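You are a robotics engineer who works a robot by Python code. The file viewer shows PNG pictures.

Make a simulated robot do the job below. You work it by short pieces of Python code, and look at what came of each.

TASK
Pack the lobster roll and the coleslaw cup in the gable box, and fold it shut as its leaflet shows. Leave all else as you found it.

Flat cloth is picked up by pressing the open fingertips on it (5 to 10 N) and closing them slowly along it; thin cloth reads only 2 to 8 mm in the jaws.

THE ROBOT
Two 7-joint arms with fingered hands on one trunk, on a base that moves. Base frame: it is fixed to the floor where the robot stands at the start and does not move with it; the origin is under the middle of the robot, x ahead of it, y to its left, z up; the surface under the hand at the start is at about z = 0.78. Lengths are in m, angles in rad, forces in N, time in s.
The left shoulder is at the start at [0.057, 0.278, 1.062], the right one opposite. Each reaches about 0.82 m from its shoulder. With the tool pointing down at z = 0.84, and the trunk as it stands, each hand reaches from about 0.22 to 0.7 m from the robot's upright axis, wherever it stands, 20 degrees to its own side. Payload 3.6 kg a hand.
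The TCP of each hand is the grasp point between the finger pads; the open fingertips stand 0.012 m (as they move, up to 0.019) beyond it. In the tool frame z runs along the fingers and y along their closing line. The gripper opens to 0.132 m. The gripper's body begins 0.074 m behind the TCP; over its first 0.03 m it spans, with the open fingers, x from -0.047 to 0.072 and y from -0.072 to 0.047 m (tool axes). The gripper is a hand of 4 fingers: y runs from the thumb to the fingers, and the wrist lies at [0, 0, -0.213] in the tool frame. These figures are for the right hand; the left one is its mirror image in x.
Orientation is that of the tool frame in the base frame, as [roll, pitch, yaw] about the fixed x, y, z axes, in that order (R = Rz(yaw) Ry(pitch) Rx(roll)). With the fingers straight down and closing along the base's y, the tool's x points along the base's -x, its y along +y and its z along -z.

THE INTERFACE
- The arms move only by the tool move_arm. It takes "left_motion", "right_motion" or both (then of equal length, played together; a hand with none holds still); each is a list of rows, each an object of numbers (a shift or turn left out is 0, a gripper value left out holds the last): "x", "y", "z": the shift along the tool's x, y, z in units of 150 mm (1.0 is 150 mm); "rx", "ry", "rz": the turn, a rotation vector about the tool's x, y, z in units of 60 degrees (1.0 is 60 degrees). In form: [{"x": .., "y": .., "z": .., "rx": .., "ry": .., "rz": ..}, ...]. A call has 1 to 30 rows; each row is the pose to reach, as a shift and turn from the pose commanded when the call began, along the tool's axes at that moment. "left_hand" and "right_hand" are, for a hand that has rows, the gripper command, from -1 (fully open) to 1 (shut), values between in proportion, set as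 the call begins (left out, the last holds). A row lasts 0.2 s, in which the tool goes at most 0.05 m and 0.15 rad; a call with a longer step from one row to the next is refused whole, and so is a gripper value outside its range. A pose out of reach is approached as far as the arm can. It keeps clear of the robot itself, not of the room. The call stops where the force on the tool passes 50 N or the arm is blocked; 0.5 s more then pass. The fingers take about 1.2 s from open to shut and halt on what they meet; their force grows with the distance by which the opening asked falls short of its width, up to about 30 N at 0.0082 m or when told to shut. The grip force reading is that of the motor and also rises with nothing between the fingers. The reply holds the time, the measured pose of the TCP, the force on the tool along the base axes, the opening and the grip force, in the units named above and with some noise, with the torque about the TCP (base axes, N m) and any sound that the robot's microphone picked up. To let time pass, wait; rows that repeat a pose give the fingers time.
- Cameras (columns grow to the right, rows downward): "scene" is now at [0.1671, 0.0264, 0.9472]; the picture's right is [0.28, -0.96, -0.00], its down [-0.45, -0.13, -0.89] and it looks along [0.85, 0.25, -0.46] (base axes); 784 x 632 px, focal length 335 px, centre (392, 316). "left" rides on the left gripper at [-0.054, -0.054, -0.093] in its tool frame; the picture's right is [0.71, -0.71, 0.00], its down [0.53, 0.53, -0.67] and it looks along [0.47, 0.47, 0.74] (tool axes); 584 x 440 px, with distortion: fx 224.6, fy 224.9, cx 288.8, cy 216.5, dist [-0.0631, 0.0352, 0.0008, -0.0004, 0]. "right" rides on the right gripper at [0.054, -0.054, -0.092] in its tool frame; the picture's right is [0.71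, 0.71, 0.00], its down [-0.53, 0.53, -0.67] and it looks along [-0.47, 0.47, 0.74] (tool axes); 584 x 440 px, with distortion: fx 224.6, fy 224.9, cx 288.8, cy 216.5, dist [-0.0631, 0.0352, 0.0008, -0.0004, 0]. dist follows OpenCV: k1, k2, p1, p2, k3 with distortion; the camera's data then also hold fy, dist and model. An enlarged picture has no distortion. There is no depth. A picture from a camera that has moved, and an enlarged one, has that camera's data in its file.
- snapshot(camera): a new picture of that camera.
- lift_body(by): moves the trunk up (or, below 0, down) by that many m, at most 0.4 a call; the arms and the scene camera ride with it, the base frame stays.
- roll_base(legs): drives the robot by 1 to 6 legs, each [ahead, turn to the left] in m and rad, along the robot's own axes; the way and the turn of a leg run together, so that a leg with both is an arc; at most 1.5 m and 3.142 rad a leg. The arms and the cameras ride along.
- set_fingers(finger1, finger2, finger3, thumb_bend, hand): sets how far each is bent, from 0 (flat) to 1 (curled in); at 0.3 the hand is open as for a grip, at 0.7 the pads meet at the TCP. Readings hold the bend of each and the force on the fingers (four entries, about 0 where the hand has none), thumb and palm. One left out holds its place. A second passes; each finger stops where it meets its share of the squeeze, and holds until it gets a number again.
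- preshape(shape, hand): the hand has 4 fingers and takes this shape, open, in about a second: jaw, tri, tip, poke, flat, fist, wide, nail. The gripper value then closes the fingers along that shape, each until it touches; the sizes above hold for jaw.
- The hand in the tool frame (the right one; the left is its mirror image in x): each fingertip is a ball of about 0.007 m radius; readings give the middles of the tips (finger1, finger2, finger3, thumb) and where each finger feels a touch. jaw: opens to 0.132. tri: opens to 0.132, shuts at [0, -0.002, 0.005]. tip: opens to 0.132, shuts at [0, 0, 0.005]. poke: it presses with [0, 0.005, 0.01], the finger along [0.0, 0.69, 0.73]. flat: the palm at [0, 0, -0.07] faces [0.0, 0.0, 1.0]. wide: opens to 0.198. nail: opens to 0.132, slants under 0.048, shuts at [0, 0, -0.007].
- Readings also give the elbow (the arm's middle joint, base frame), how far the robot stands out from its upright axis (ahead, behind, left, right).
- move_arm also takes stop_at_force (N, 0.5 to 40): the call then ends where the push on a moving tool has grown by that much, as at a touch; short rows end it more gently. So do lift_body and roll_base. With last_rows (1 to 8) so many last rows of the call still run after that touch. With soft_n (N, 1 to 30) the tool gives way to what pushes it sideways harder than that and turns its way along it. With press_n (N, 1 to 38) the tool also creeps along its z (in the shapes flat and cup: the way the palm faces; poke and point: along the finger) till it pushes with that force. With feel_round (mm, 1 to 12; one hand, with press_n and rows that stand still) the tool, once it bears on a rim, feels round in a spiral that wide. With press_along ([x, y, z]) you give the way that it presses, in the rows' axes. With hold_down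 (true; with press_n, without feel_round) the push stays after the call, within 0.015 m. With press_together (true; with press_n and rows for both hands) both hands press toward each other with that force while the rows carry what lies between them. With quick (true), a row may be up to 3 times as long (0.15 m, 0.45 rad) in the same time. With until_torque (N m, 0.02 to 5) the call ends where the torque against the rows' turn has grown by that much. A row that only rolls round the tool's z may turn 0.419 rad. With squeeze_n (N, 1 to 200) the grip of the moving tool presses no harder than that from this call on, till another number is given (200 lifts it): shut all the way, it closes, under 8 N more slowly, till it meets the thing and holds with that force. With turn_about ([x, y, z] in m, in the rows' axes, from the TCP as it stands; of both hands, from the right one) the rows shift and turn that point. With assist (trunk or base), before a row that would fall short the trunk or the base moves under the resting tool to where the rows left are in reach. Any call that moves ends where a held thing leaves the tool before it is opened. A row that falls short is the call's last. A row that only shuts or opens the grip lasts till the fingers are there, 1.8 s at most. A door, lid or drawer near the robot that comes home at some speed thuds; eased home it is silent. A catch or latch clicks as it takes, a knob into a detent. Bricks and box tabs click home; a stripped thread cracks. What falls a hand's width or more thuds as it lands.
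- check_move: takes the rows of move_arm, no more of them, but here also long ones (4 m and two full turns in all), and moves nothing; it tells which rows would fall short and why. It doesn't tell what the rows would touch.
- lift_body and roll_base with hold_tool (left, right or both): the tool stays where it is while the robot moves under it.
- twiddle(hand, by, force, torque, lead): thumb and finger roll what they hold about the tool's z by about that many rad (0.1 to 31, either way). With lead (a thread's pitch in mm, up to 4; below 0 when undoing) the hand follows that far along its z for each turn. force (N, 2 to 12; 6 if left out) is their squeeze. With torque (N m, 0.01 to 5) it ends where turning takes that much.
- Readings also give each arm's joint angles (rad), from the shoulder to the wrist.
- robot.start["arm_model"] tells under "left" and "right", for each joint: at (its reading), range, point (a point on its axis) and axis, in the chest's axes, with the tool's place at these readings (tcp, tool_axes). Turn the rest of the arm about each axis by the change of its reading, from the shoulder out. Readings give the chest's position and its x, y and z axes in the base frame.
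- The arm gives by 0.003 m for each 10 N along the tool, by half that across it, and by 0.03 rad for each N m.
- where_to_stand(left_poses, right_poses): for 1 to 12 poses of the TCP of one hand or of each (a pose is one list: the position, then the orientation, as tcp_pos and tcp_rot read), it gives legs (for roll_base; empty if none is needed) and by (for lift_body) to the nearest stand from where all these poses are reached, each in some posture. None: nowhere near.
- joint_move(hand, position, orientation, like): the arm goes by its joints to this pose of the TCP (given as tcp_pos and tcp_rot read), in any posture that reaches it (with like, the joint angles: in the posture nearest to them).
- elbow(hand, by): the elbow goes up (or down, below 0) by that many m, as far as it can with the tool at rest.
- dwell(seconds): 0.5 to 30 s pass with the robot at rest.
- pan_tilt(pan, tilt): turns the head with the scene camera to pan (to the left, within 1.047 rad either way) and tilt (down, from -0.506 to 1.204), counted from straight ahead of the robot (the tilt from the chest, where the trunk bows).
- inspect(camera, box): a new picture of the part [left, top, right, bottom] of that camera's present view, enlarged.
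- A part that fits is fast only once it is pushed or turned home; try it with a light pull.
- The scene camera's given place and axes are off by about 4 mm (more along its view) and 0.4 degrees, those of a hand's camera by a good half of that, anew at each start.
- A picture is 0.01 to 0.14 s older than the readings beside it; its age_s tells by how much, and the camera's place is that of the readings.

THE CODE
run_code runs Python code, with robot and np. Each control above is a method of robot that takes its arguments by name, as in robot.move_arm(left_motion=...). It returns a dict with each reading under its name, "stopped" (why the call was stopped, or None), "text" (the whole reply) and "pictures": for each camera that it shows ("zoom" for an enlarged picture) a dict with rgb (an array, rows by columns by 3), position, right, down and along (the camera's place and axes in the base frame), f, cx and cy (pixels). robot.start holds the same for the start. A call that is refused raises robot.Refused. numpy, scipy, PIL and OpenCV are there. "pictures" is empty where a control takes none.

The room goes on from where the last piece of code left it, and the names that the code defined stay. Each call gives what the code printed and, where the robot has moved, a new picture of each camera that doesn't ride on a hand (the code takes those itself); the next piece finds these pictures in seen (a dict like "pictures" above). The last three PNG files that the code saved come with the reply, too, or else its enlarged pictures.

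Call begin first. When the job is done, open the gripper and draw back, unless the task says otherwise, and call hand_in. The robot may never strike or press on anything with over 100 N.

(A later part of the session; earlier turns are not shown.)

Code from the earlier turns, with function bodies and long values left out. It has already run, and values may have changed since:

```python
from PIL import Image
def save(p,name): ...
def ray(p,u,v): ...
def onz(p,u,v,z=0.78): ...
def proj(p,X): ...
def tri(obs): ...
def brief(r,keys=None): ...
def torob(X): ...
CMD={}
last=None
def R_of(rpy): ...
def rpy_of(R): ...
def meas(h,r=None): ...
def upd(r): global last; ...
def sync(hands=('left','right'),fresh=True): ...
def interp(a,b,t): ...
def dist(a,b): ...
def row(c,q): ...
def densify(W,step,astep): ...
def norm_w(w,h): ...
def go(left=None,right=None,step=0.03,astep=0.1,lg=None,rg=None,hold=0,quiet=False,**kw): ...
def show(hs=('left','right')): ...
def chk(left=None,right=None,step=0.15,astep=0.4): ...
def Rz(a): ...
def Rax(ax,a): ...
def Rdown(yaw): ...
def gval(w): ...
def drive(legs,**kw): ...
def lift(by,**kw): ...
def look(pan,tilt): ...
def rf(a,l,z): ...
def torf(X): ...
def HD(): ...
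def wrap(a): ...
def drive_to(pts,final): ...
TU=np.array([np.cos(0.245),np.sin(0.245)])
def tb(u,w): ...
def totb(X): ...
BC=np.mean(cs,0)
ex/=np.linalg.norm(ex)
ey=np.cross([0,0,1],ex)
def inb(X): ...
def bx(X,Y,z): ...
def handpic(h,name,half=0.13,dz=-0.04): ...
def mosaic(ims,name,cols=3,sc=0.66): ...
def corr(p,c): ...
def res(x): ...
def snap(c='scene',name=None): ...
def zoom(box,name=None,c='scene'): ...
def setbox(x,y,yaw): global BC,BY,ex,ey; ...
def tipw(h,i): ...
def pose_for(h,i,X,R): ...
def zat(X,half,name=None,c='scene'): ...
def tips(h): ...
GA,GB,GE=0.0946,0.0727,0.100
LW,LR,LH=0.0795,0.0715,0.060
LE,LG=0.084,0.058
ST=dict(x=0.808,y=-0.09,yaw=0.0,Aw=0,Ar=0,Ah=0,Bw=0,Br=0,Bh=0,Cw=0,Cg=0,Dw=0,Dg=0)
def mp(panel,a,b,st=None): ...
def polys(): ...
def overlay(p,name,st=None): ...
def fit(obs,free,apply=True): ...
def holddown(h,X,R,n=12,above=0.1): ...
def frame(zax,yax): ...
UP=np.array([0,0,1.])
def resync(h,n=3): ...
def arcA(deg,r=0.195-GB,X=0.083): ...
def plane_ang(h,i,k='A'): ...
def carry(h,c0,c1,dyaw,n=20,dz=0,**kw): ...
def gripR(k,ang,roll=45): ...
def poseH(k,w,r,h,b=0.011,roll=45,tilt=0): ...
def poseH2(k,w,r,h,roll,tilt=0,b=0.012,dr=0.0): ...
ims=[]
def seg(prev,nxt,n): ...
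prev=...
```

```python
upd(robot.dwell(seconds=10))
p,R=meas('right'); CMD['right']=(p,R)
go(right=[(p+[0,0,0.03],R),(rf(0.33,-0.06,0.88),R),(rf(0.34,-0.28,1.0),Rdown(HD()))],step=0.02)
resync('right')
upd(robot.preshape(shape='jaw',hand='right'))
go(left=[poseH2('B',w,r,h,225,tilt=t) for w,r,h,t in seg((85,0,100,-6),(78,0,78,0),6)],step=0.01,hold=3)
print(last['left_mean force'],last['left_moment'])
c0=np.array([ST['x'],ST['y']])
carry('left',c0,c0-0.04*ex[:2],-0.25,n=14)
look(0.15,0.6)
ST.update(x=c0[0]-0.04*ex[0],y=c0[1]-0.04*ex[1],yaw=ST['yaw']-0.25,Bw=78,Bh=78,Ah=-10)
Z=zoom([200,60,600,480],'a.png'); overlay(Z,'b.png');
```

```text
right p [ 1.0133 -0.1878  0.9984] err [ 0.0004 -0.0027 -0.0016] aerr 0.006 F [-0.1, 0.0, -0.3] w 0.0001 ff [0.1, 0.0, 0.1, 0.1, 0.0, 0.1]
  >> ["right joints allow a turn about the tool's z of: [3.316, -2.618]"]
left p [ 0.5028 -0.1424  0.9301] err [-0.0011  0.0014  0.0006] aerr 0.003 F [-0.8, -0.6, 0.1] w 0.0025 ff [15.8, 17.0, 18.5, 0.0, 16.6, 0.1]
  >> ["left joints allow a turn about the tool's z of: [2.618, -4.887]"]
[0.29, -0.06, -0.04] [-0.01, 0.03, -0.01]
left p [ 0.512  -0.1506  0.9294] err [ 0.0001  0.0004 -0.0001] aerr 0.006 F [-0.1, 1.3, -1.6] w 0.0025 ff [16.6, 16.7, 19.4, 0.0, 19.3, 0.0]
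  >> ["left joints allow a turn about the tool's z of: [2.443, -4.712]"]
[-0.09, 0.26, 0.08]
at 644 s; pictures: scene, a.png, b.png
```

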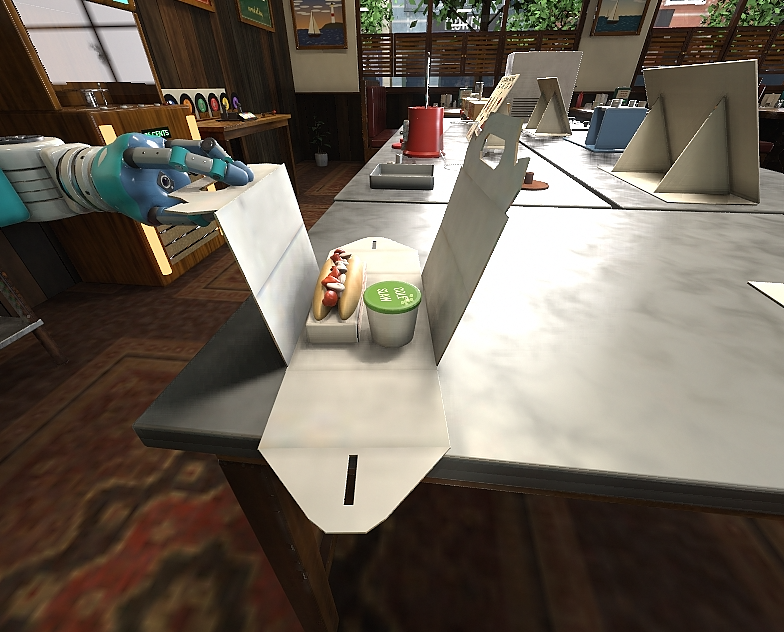

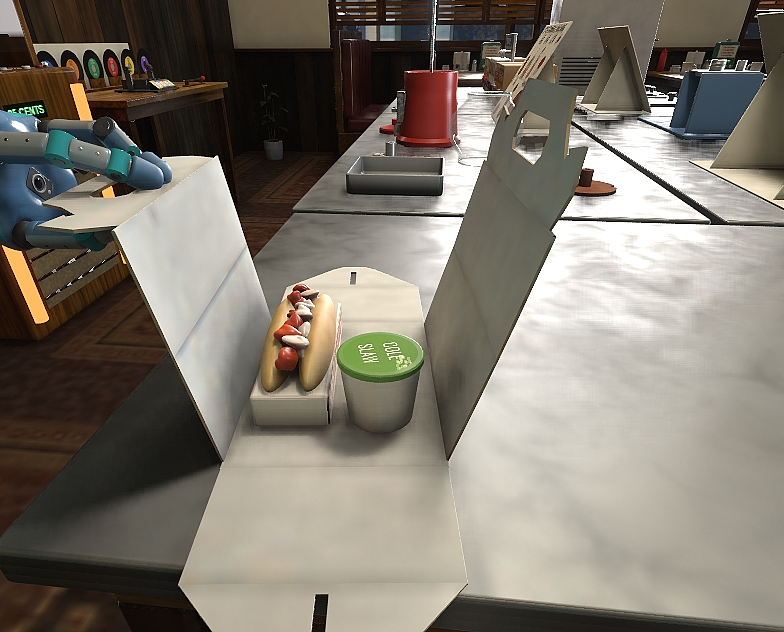

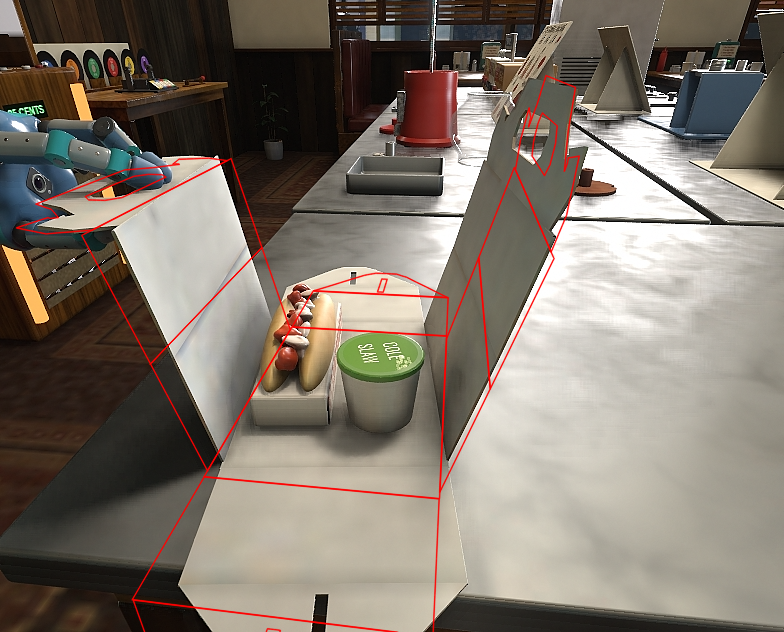

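```python
fit([(Z,[('Bw',-GA,0,222,460),('Aw',-GA,0,448,459),('Cw',.072,LE,179,583),('Cw',-.072,LE,468,583),('Dw',-.072,LE,418,286),('Ar',-GA,LR,554,235),('Br',-GA,LR,113,229),('Br',GA,LR,216,156),('Ah',-.0875,.0393,587,147),('Ah',-.046,.06,576,87),('Ah',.046,.06,524,82)])],['x','y','yaw','Aw','Ar','Ah','Bw'])
print(torf(BC),totb(BC),ST['yaw']-HD())
for roll in [45,135,225,315]:
    q=poseH2('A',76,0,0,roll); print(roll,'cam',[round(float(v@(q[1]@[0.054,-0.054,0])),3) for v in (ex,ey,UP)])
    chk(right=[(q[0]-q[1][:,2]*0.09,q[1]),q]+[poseH2('A',w,0,h,roll,tilt=-5) for w,h in ((82,35),(85,70),(88,98))])
```

```text
{'x': 0.6185, 'y': -0.1079, 'yaw': 1.9292, 'Aw': 81.1838, 'Ar': -14.9551, 'Ah': -10.9892, 'Bw': 80.4072} res [ 0.2  0.6  0.2 -0.4 -0.2  1.3  0.4 -1.7 -1.  -0.5  0.3  1.5 -0.1  0.3
  0.  -0.9 -2.   0.4 -1.4  1.6  4.1 -4.5]
[0.4981 0.0895 0.7818] [0.1664 0.177 ] 0.1472086857958681
45 cam [0.0, 0.074, 0.018]
every row is in reach
right fingertips at the last pose, as now bent (base frame): [[0.697, -0.024, 0.98], [0.672, -0.033, 0.88], [0.708, -0.129, 0.88], [0.733, -0.121, 0.98]]
135 cam [0.076, 0.0, 0.0]
right hand would fall short: row 9, 10, 11, 12, 13, 14 (row 9: joint 7 at its end (1 is at the shoulder); short by 0.004 m and 0.209 rad; another posture of the arm reaches the last pose; with assist the robot looks for a place from which the rows are in reach)
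right fingertips at the last pose, as now bent (base frame): [[0.672, -0.033, 0.88], [0.708, -0.13, 0.88], [0.733, -0.12, 0.979], [0.697, -0.024, 0.98]]
225 cam [-0.0, -0.074, -0.018]
every row is in reach
right fingertips at the last pose, as now bent (base frame): [[0.708, -0.13, 0.88], [0.733, -0.121, 0.98], [0.697, -0.025, 0.979], [0.672, -0.033, 0.88]]
315 cam [-0.076, -0.0, -0.0]
every row is in reach
right fingertips at the last pose, as now bent (base frame): [[0.733, -0.121, 0.98], [0.697, -0.024, 0.98], [0.673, -0.034, 0.88], [0.708, -0.13, 0.88]]
at 644 s; pictures: scene
```

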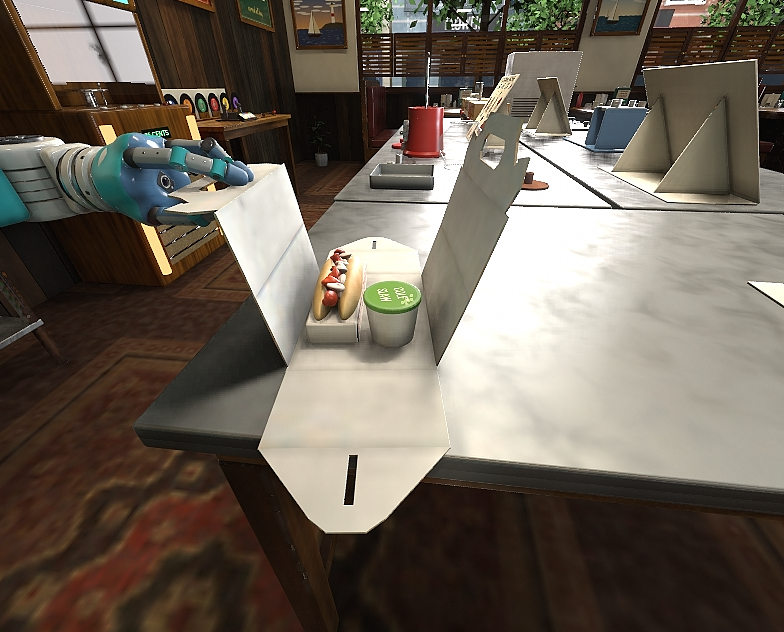

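```python
ST.update(Ar=0,Aw=75)
fit([(Z,[('Aw',-GA,0,448,459),('Ar',-GA,LR,554,235),('Ah',-.0875,.0393,587,147),('Ah',-.046,.06,576,87),('Ah',.046,.06,524,82)])],['Aw','Ah'])
LEAF=[np.array([1.10,-0.055,0.78]),np.array([1.074,0.05,1.05])]
def clear(h):
    p,R=meas(h); wr=p-R[:,2]*0.213; el=np.array(last[h+'_elbow'])
    A=np.array([wr+(el-wr)*t for t in np.linspace(0,1,15)]+[wr+(p-wr)*t for t in np.linspace(0,1,8)])
    B=np.array([LEAF[0]+(LEAF[1]-LEAF[0])*t+np.r_[TU,0]*s for t in np.linspace(0,1,10) for s in np.linspace(0,0.42,12)])
    return dict(leaf=round(float(np.min(np.linalg.norm(A[:,None]-B[None],axis=2))),3),wrist_z=round(float(wr[2]),3),elbow=el)
aw=ST['Aw']
q=poseH2('A',aw,0,ST['Ah']/2,315)
go(right=[(q[0]-q[1][:,2]*0.10,q[1])],step=0.025,rg=gval(0.06),hold=2)
resync('right',2)
go(right=q,step=0.012,hold=2)
print(clear('right'))
snap('right','b.png')
Z=zat(mp('Ah',0,0.01),0.08,'a.png')
```

```text
{'Aw': 74.0904, 'Ah': -3.4264} res [ 0.2 -0.4  1.6 -1.  -0.9 -2.7 -0.7 -1.4  4.6 -6.8]
right p [ 0.7537 -0.057   1.04  ] err [ 0.0015  0.0008 -0.0004] aerr 0.004 F [-0.6, 1.0, 0.3] w 0.0599 ff [0.0, 0.1, 0.0, 0.1, 0.1, 0.0]
  >> ["right joints allow a turn about the tool's z of: [2.967, -3.142]"]
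right p [ 0.7281 -0.0677  0.9422] err [-0.0011 -0.0013 -0.0013] aerr 0.005 F [-0.1, -0.2, 0.3] w 0.0599 ff [0.0, 0.0, 0.1, 0.0, 0.0, 0.0]
  >> ["right joints allow a turn about the tool's z of: [2.793, -3.142]"]
{'leaf': 0.22, 'wrist_z': 1.148, 'elbow': array([ 1.0457, -0.1566,  1.1327])}
at 651 s; pictures: scene, b.png, a.png
```

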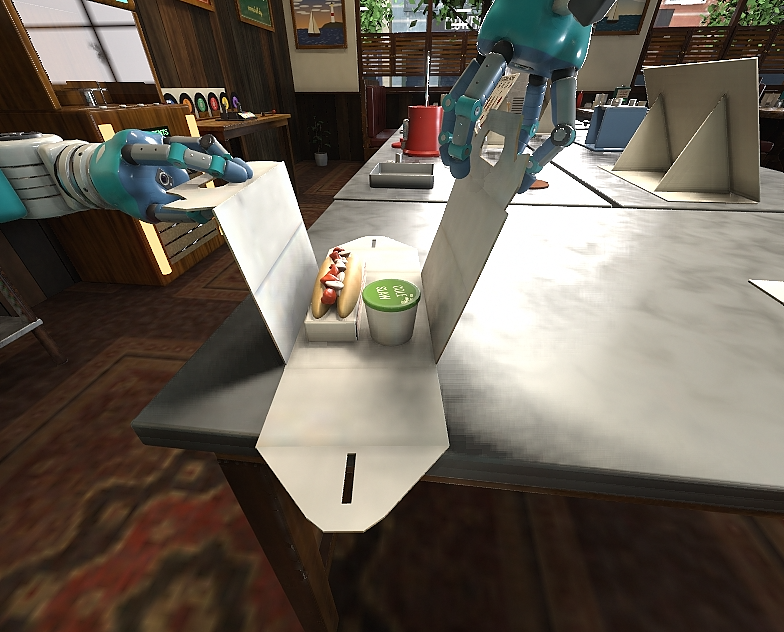

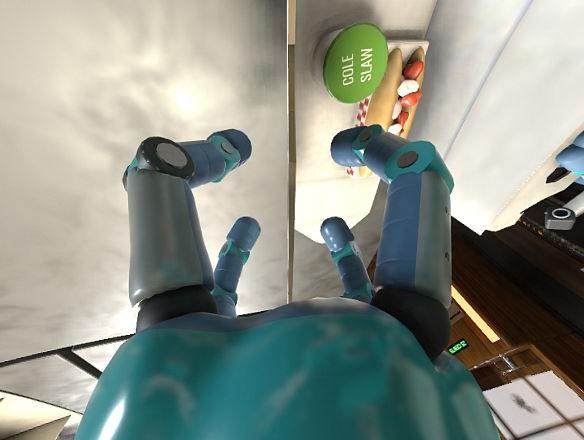

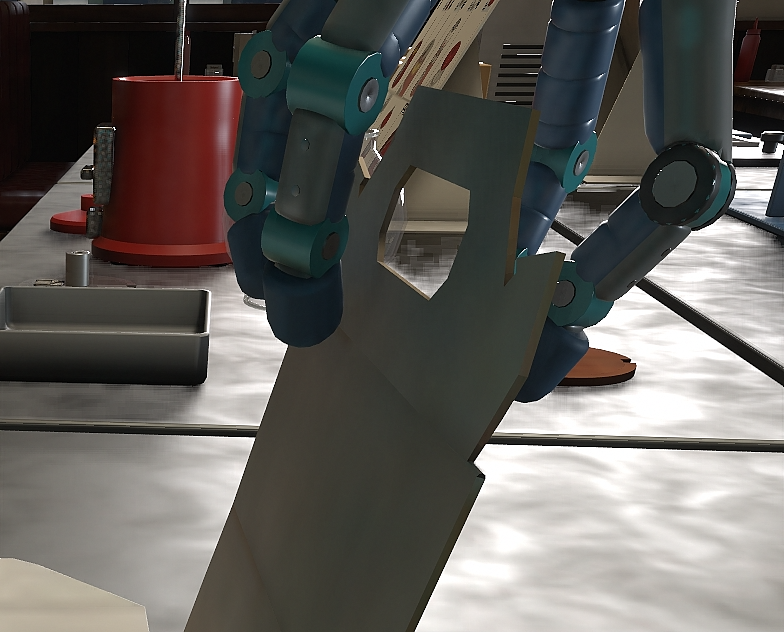

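```python
go(right=poseH2('A',aw,0,0,315,b=0.0125),step=0.01,quiet=True)
go(right=CMD['right'],rg=1,hold=8,squeeze_n=15)
prev=(aw,0,0,0)
for nxt in [(80,0,15,-4),(84,0,40,-6),(86,0,70,-6),(88,0,98,-6)]:
    L=seg(prev,nxt,8); prev=nxt
    go(right=[poseH2('A',w,r,h,315,tilt=t,b=0.0125) for w,r,h,t in L],step=0.01,hold=4,quiet=True)
    c=clear('right')
    print(nxt,last['right_mean force'],last['right_finger forces'],last['right_moment'],c)
    if np.linalg.norm(last['right_mean force'])>6 or c['leaf']<0.11 or last['stopped']: break
```

```text
right p [ 0.7291 -0.0672  0.9436] err [-0.0007 -0.001  -0.0002] aerr 0.004 F [-0.2, -0.3, -0.6] w 0.0011 ff [14.6, 14.6, 14.4, 0.0, 17.2, 0.0]
  >> ["right joints allow a turn about the tool's z of: [3.316, -3.142]"]
(80, 0, 15, -4) [0.42, -0.25, -0.06] [16.0, 15.6, 17.5, 0.0, 18.0, 0.1] [0.05, -0.08, -0.04] {'leaf': 0.199, 'wrist_z': 1.132, 'elbow': array([ 1.0715, -0.1593,  1.1033])}
(84, 0, 40, -6) [0.6, 0.63, -1.56] [17.8, 16.2, 21.0, 0.0, 18.2, 0.0] [0.02, -0.14, -0.05] {'leaf': 0.162, 'wrist_z': 1.073, 'elbow': array([ 1.1116, -0.1711,  1.0385])}
(86, 0, 70, -6) [0.57, 0.38, -1.46] [17.4, 16.4, 19.7, 0.1, 19.6, 0.1] [-0.03, -0.12, -0.01] {'leaf': 0.137, 'wrist_z': 0.973, 'elbow': array([ 1.1067, -0.2099,  0.9584])}
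(88, 0, 98, -6) [0.51, 0.74, -1.41] [18.5, 18.2, 20.5, 0.1, 20.4, 0.0] [-0.03, -0.09, 0.02] {'leaf': 0.156, 'wrist_z': 0.869, 'elbow': array([ 1.0538, -0.2429,  0.9108])}
at 668 s; pictures: scene
```

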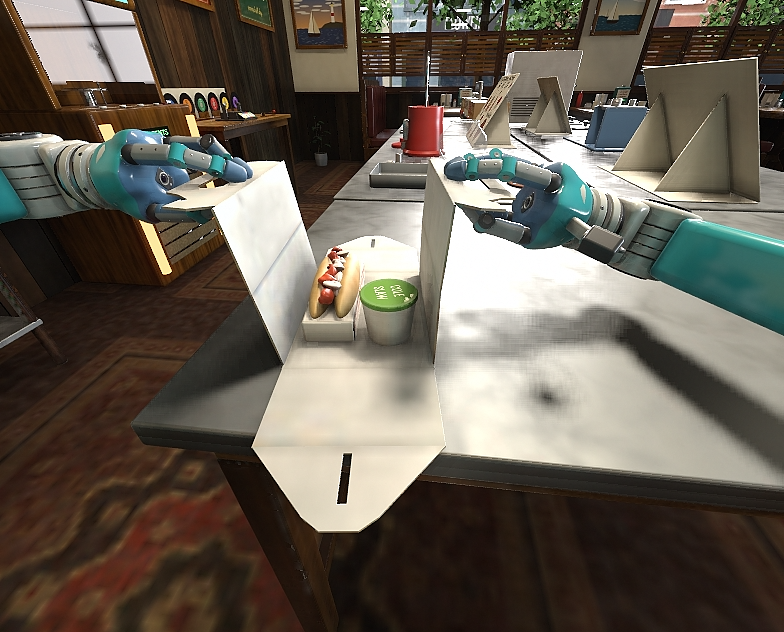

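```python
upd(robot.dwell(seconds=15))
go(right=[poseH2('A',w,r,h,315,tilt=t,b=0.0125,dr=-0.001) for w,r,h,t in seg((88,0,98,-6),(77,0,78,0),6)],step=0.01,hold=2)
go(left=CMD['left'],right=CMD['right'],lg=gval(0.04),rg=gval(0.04),hold=6)
ST.update(Ah=78,Aw=77,Ar=0)
Z=zoom([200,60,600,480],'a.png'); overlay(Z,'b.png');
```

```text
right p [ 0.7332 -0.0666  0.9282] err [-0.0013 -0.0021  0.0005] aerr 0.004 F [-0.8, 0.8, 2.2] w 0.0008 ff [18.2, 17.7, 16.5, 0.1, 20.9, 0.0]
  >> ["right joints allow a turn about the tool's z of: [4.014, -2.269]"]
left p [ 0.5122 -0.1509  0.9294] err [ 0.0003  0.0001 -0.0001] aerr 0.007 F [-0.5, 0.3, -0.5] w 0.04 ff [0.2, 0.1, 0.0, 0.1, 0.1, 0.1]
right p [ 0.7325 -0.0668  0.9269] err [-0.002  -0.0023 -0.0008] aerr 0.004 F [-1.1, 0.2, 0.5] w 0.0397 ff [0.0, 0.0, 0.0, 0.0, 0.0, 0.0]
  >> ["left joints allow a turn about the tool's z of: [2.443, -4.712]", "right joints allow a turn about the tool's z of: [4.014, -2.269]"]
at 688 s; pictures: scene, a.png, b.png
```

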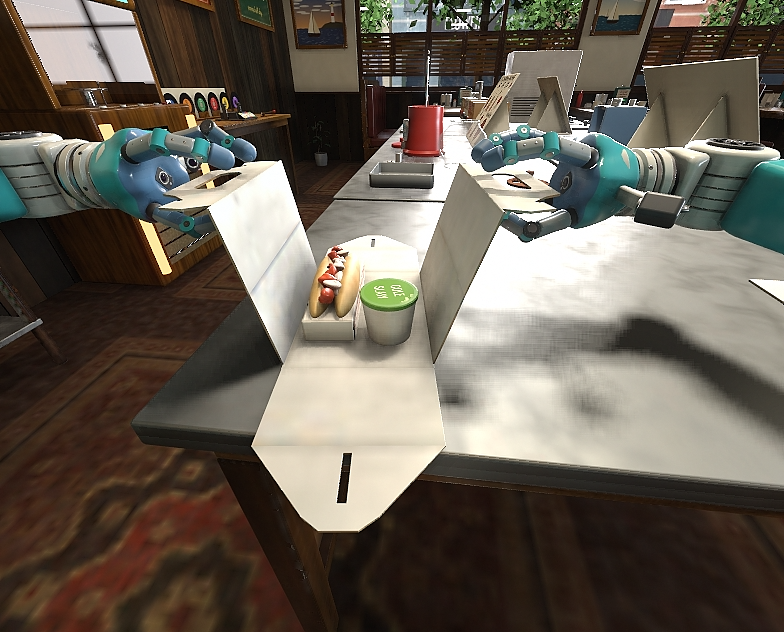

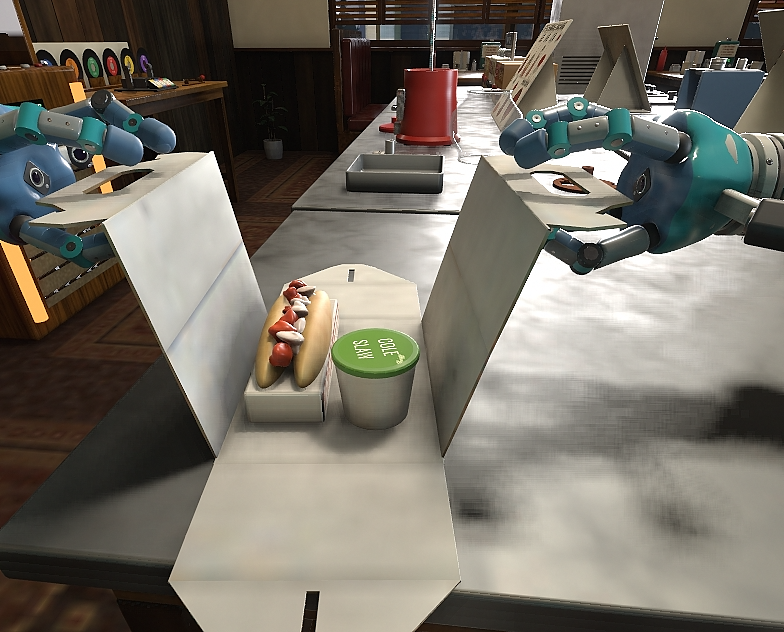

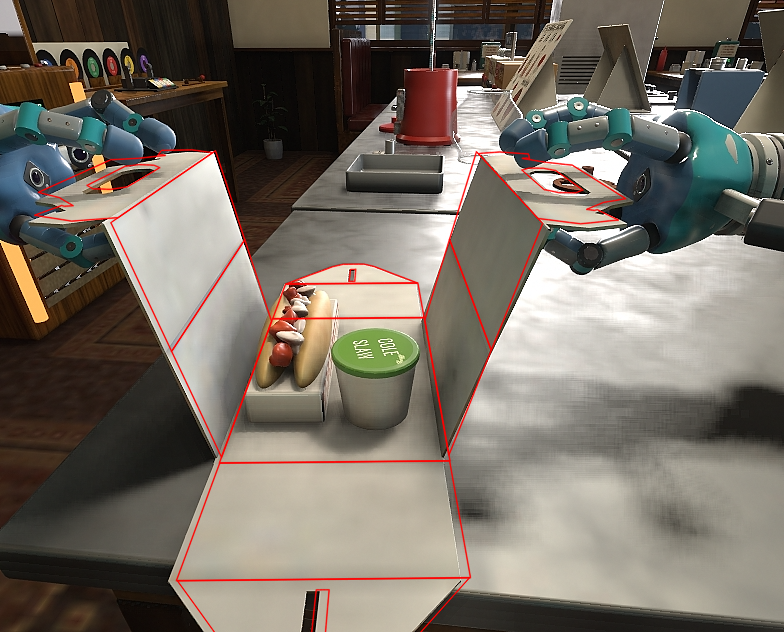

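```python
fit([(Z,[('Bw',-GA,0,216,456),('Aw',-GA,0,443,456),('Cw',.072,LE,169,580),('Cw',-.072,LE,459,581),('Dw',-.072,LE,416,282),('Ar',-GA,LR,549,225),('Ar',GA,LR,482,155),('Br',-GA,LR,104,222),('Br',GA,LR,212,152),('Bw',-GA,LW,165,351)])],['x','y','yaw','Aw','Bw','Br'])
resync('left',2);resync('right',2)
def both(w,r,h,t=0,dr=0): return poseH2('B',w,r,h,225,tilt=t,b=0.0125,dr=dr),poseH2('A',w,r,h,315,tilt=t,b=0.0125,dr=dr)
l,r_=both(77,0,78)
go(left=l,right=r_,step=0.006,hold=3)
PATH=[(77,0,78,0),(84,12,62,3),(82,35,65,0),(76,60,75,-2),(70,90,90,-4),(64,112,104,-5)]
W=[both(*q) for q in PATH[1:]]
chk(left=[w[0] for w in W],right=[w[1] for w in W])
```

```text
{'x': 0.6161, 'y': -0.1093, 'yaw': 1.9199, 'Aw': 74.4798, 'Bw': 80.3809, 'Br': -0.0037} res [-0.3  0.6  0.2 -0.1 -0.7  0.1  1.5 -1.6  0.2  1.  -0.5  2.4  0.1 -1.2
 -0.7 -0.1  0.8 -1.7 -0.  -0.3]
left p [ 0.4998 -0.1517  0.9297] err [0.0003 0.0001 0.0011] aerr 0.005 F [-0.7, -0.5, -0.5] w 0.04 ff [0.0, 0.0, 0.1, 0.0, 0.1, 0.0]
right p [ 0.7327 -0.0664  0.9296] err [-0.0001  0.0004  0.001 ] aerr 0.008 F [0.4, 0.1, 1.4] w 0.0397 ff [0.0, 0.0, 0.0, 0.1, 0.0, 0.0]
  >> ["left joints allow a turn about the tool's z of: [2.443, -4.712]", "right joints allow a turn about the tool's z of: [4.014, -2.269]"]
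every row is in reach
left fingertips at the last pose, as now bent (base frame): [[0.555, -0.11, 0.863], [0.568, -0.146, 0.862], [0.601, -0.135, 0.878], [0.588, -0.1, 0.878]]
right fingertips at the last pose, as now bent (base frame): [[0.644, -0.119, 0.877], [0.631, -0.083, 0.877], [0.664, -0.072, 0.863], [0.677, -0.107, 0.863]]
at 691 s; pictures: scene
```

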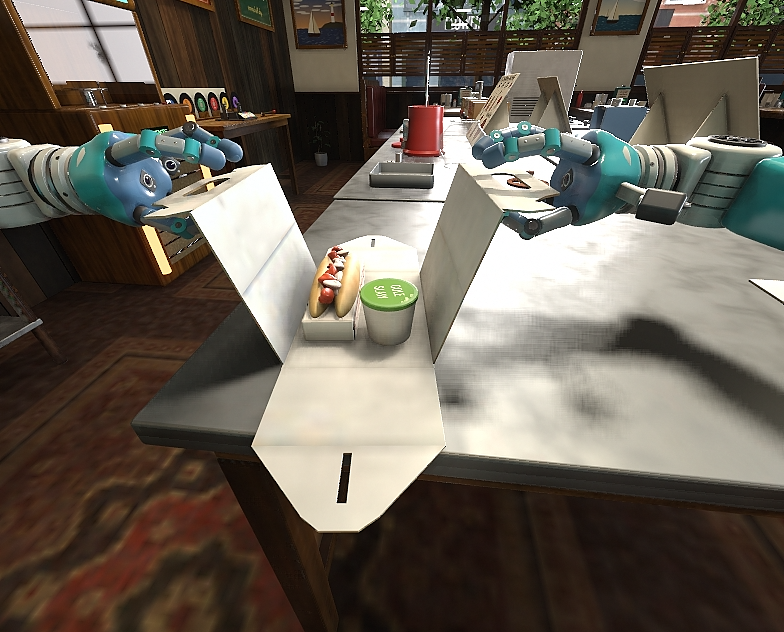

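```python
def both(w,r,h,t=0,dr=0,b=0.011): return poseH2('B',w,r,h,225,tilt=t,b=b,dr=dr),poseH2('A',w,r,h,315,tilt=t,b=b,dr=dr)
l,r_=both(78,0,78)
go(left=l,right=r_,step=0.006,hold=1,quiet=True)
go(left=l,right=r_,lg=1,rg=1,hold=8,squeeze_n=15)
print(last['left_mean force'],last['right_mean force'])
def run2(prev,nxt,n=8):
    W=[both(*q) for q in seg(prev,nxt,n)]
    go(left=[w[0] for w in W],right=[w[1] for w in W],step=0.01,hold=4,quiet=True)
    print(nxt,last['left_mean force'],last['right_mean force'],last['left_finger forces'],last['right_finger forces'],last['stopped'])
    return max(np.linalg.norm(last['left_mean force']),np.linalg.norm(last['right_mean force']))
ims=[]
prev=(78,0,78,0)
for nxt in [(84,12,62,3),(82,35,65,0)]:
    f=run2(prev,nxt); prev=nxt
    ims.append(zoom([200,60,600,480])['rgb'])
    if f>10: break
mosaic(ims,'a.png',2,0.9)
```

```text
left p [ 0.5037 -0.1501  0.9296] err [0.0004 0.0003 0.0001] aerr 0.007 F [-0.2, -0.2, 0.0] w 0.0033 ff [10.2, 6.6, 0.0, 0.0, 15.8, 0.0]
right p [ 0.7292 -0.0673  0.9294] err [ 0.0002  0.0009 -0.0001] aerr 0.004 F [0.0, -1.0, 0.0] w 0.0042 ff [11.2, 11.9, 9.5, 0.1, 10.0, 0.0]
  >> ["left joints allow a turn about the tool's z of: [2.443, -4.712]", "right joints allow a turn about the tool's z of: [4.014, -2.443]"]
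[0.12, 0.1, -0.19] [-0.26, -0.12, -0.05]
(84, 12, 62, 3) [-0.09, 0.17, -2.06] [0.13, -0.34, -1.56] [12.3, 9.9, 0.0, 0.0, 23.4, 0.1] [16.6, 18.7, 13.4, 0.0, 15.6, 0.0] None
(82, 35, 65, 0) [0.44, 1.6, 5.17] [-0.9, 0.45, 6.83] [12.5, 9.6, 0.1, 0.0, 26.8, 0.0] [20.1, 20.9, 13.7, 0.1, 16.5, 0.1] None
at 703 s; pictures: scene, a.png
```

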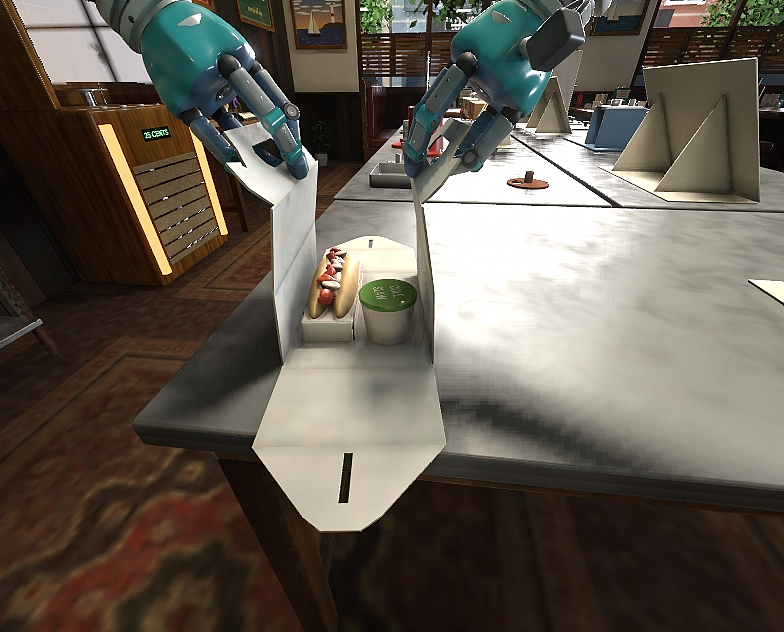

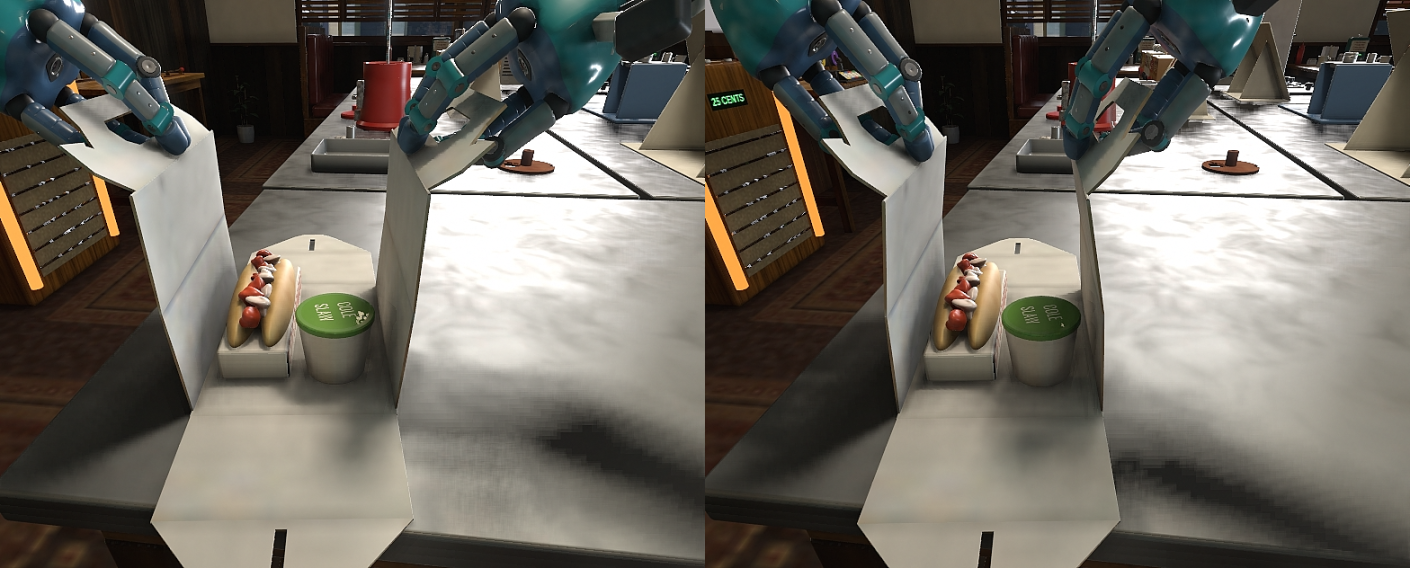

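```python
Z=zoom([240,140,480,390],'a.png')
st=dict(ST); st.update(Aw=82,Ar=35,Ah=65,Bw=82,Br=35,Bh=65)
overlay(Z,'b.png',st);
```

```text
at 703 s; pictures: a.png, b.png
```

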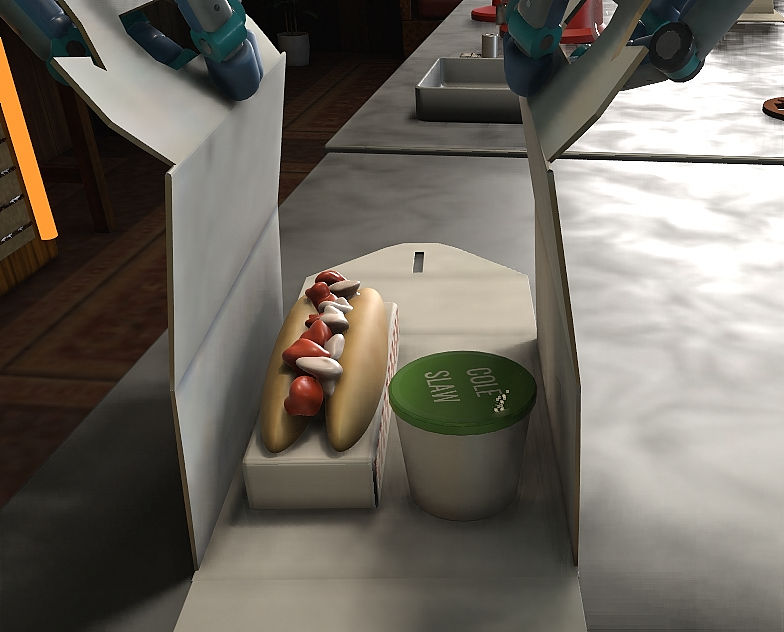

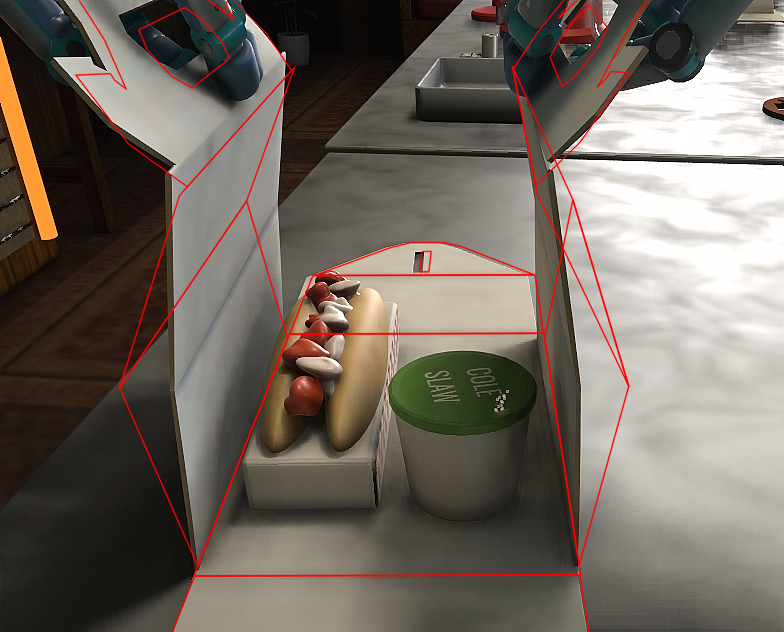

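```python
ims=[]
for nxt in [(78,45,69,0),(74,55,73,0)]:
    f=run2(prev,nxt,5); prev=nxt
    ims.append(zoom([240,140,480,390])['rgb'])
    if f>13: break
mosaic(ims,'a.png',2,0.9)
```

```text
(78, 45, 69, 0) [1.01, 0.45, 9.53] [-1.24, 1.18, 8.49] [12.2, 9.6, 0.0, 0.1, 29.1, 0.0] [19.9, 20.5, 14.3, 0.1, 16.2, 0.0] None
(74, 55, 73, 0) [0.59, 0.57, 5.23] [-1.16, 0.91, 4.05] [14.1, 8.9, 0.0, 0.0, 27.8, 0.0] [19.6, 19.1, 14.8, 0.0, 16.4, 0.1] None
at 708 s; pictures: scene, a.png
```

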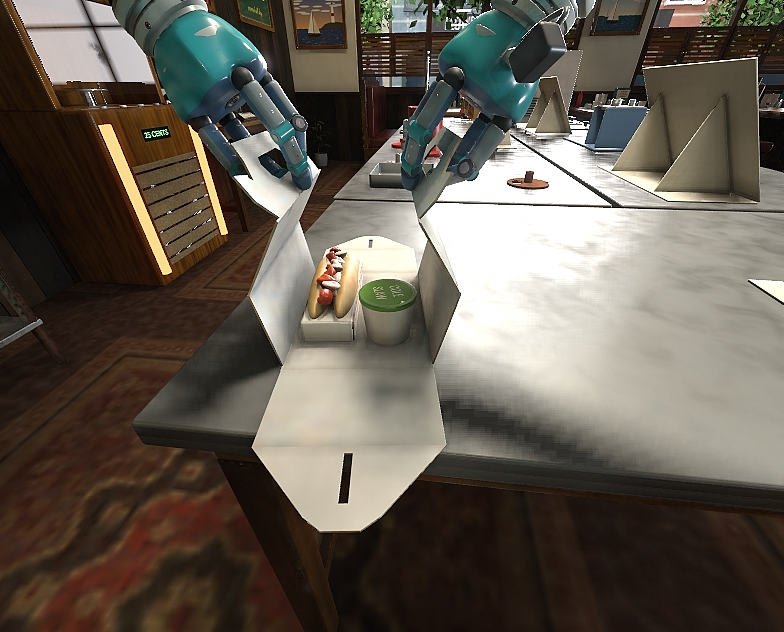

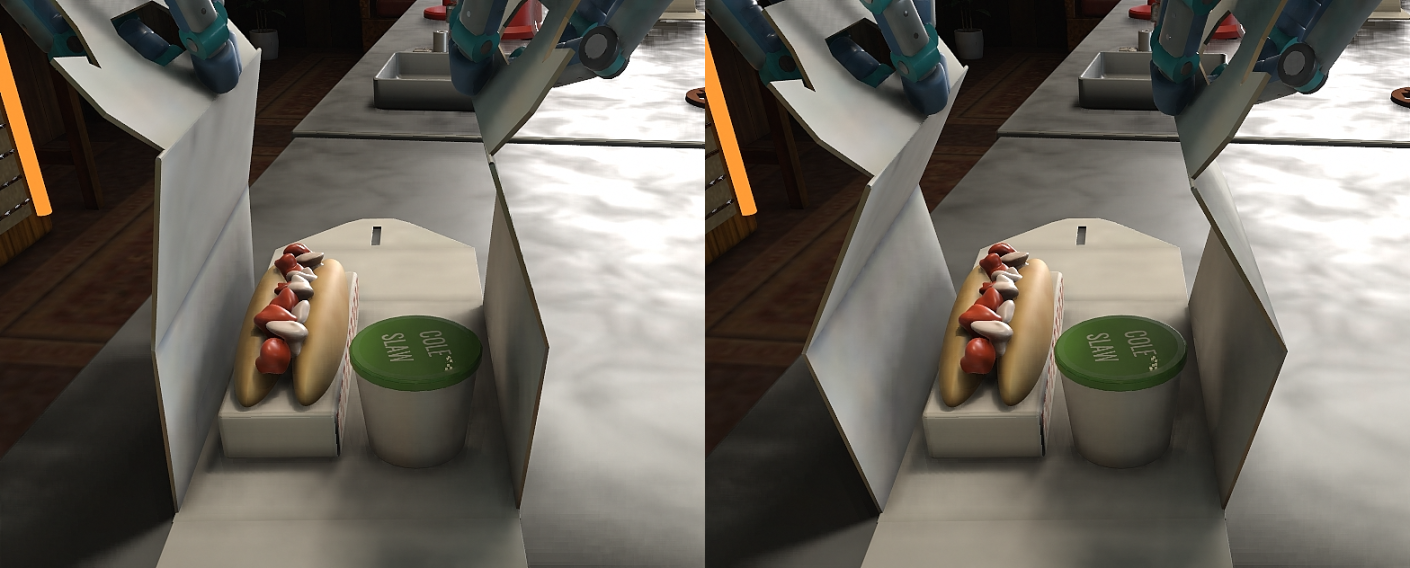

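```python
ims=[]
for nxt in [(71,80,85,-3),(66,100,97,-4),(64,114,104,-5)]:
    f=run2(prev,nxt,7); prev=nxt
    ims.append(zoom([220,140,500,400])['rgb'])
    if f>10 or last['stopped']: break
show()
mosaic(ims,'a.png',3,0.66)
```

```text
(71, 80, 85, -3) [0.15, 0.98, 2.96] [-0.81, 0.44, 2.38] [16.3, 10.6, 0.0, 0.0, 26.5, 0.0] [19.1, 18.6, 18.8, 0.1, 16.4, 0.0] None
(66, 100, 97, -4) [-1.2, 1.81, 3.3] [0.32, 0.13, 3.59] [23.4, 15.5, 0.0, 0.1, 25.1, 0.1] [17.6, 17.7, 26.7, 0.1, 22.4, 0.0] None
(64, 114, 104, -5) [-1.19, 0.14, 4.86] [1.93, -1.79, 4.43] [40.7, 19.0, 0.0, 0.0, 24.3, 0.0] [17.0, 16.8, 36.3, 0.0, 31.6, 0.0] None
left p [ 0.575  -0.1234  0.8731] err [-0.0027 -0.0001  0.0021] aerr 0.015 F [-0.8, 1.1, 4.1] w 0.0045 ff [40.7, 19.0, 0.0, 0.0, 24.3, 0.0]
right p [ 0.6557 -0.0951  0.874 ] err [0.0011 0.0002 0.003 ] aerr 0.009 F [1.7, -1.8, 4.5] w 0.0048 ff [17.0, 16.8, 36.3, 0.0, 31.6, 0.0]
  >> ["left joints allow a turn about the tool's z of: [3.316, -2.618]", "right joints allow a turn about the tool's z of: [2.793, -3.142]"]
at 716 s; pictures: scene, a.png
```

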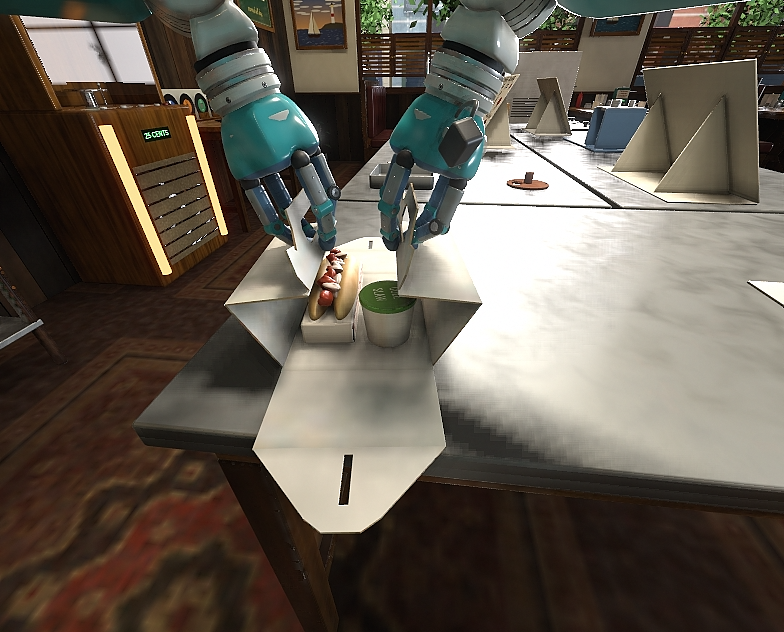

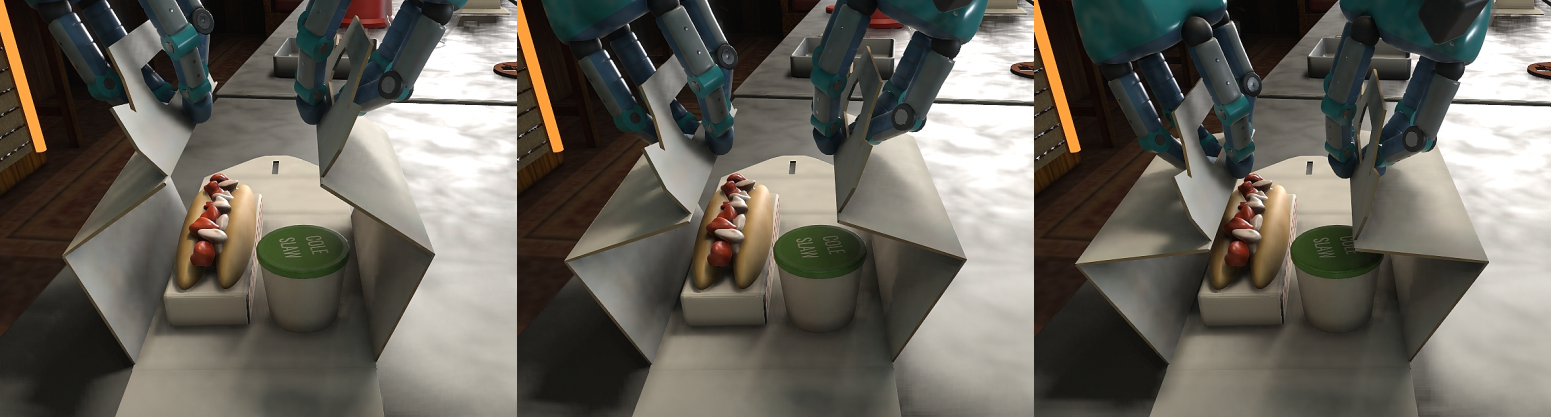

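```python
upd(robot.dwell(seconds=20)); print(last['left_mean force'],last['right_mean force'])
run2(prev,(68,92,84,0),6)
go(left=CMD['left'],right=CMD['right'],lg=gval(0.03),rg=gval(0.03),hold=6)
Z=zoom([220,140,500,400],'a.png')
```

```text
[-1.18, 0.57, 4.2] [1.74, -1.45, 3.94]
(68, 92, 84, 0) [-0.46, 1.36, -0.2] [-0.07, -0.75, -0.32] [13.8, 9.1, 0.0, 0.1, 25.1, 0.0] [19.1, 20.3, 12.0, 0.0, 14.8, 0.0] None
left p [ 0.5788 -0.123   0.8973] err [-0.0005 -0.0003  0.0018] aerr 0.005 F [-0.9, 0.7, 0.4] w 0.0307 ff [0.0, 0.0, 0.1, 0.0, 0.0, 0.0]
right p [ 0.653  -0.0957  0.8963] err [0.0001 0.0002 0.0008] aerr 0.002 F [0.5, 0.2, 0.6] w 0.0311 ff [0.0, 0.1, 0.0, 0.0, 0.0, 0.0]
  >> ["left joints allow a turn about the tool's z of: [3.316, -2.443]", "right joints allow a turn about the tool's z of: [2.793, -3.142]"]
at 741 s; pictures: scene, a.png
```

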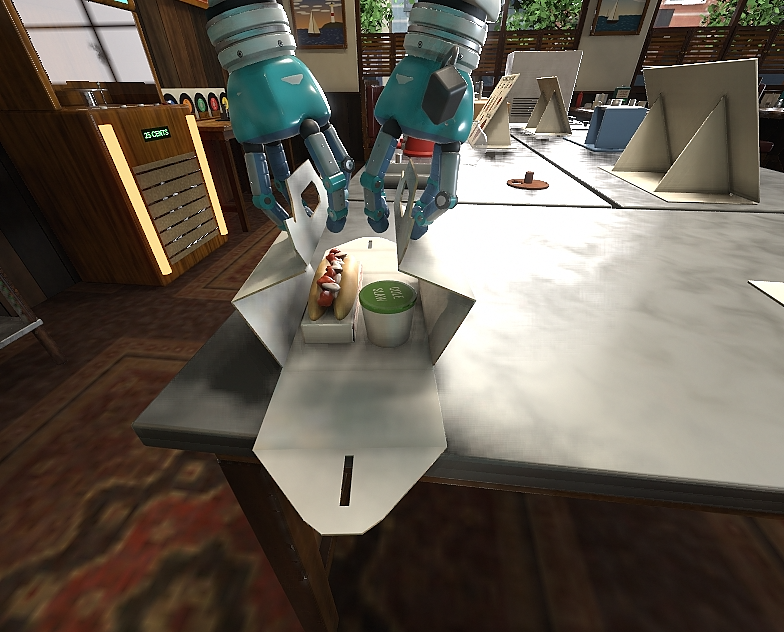

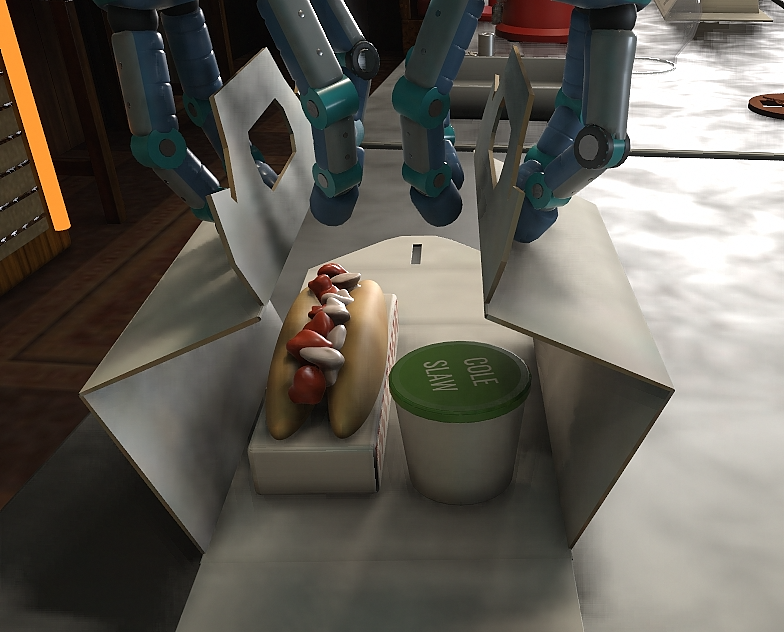

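```python
(pl,Rl),(pr,Rr)=CMD['left'],CMD['right']
go(left=[(pl-Rl[:,2]*0.075,Rl),(rf(0.42,0.30,1.03),Rl)],right=[(pr-Rr[:,2]*0.075,Rr),(rf(0.42,-0.15,1.03),Rr)],step=0.012)
upd(robot.dwell(seconds=1))
Z=zoom([220,130,500,400],'a.png')
ST.update(Aw=70,Ar=88,Ah=80,Bw=70,Br=88,Bh=80)
overlay(Z,'b.png');
```

```text
left p [ 0.4285 -0.2289  1.0303] err [-0.0005 -0.0005  0.0003] aerr 0.005 F [0.3, 0.5, -0.4] w 0.0307 ff [0.0, 0.0, 0.0, 0.0, 0.0, 0.0]
right p [ 0.8694 -0.1339  1.0295] err [ 0.0004  0.0002 -0.0005] aerr 0.003 F [0.6, -0.2, -0.1] w 0.0311 ff [0.0, 0.0, 0.0, 0.0, 0.1, 0.0]
  >> ["left joints allow a turn about the tool's z of: [3.316, -2.793]", "right joints allow a turn about the tool's z of: [2.793, -3.316]"]
at 747 s; pictures: scene, a.png, b.png
```

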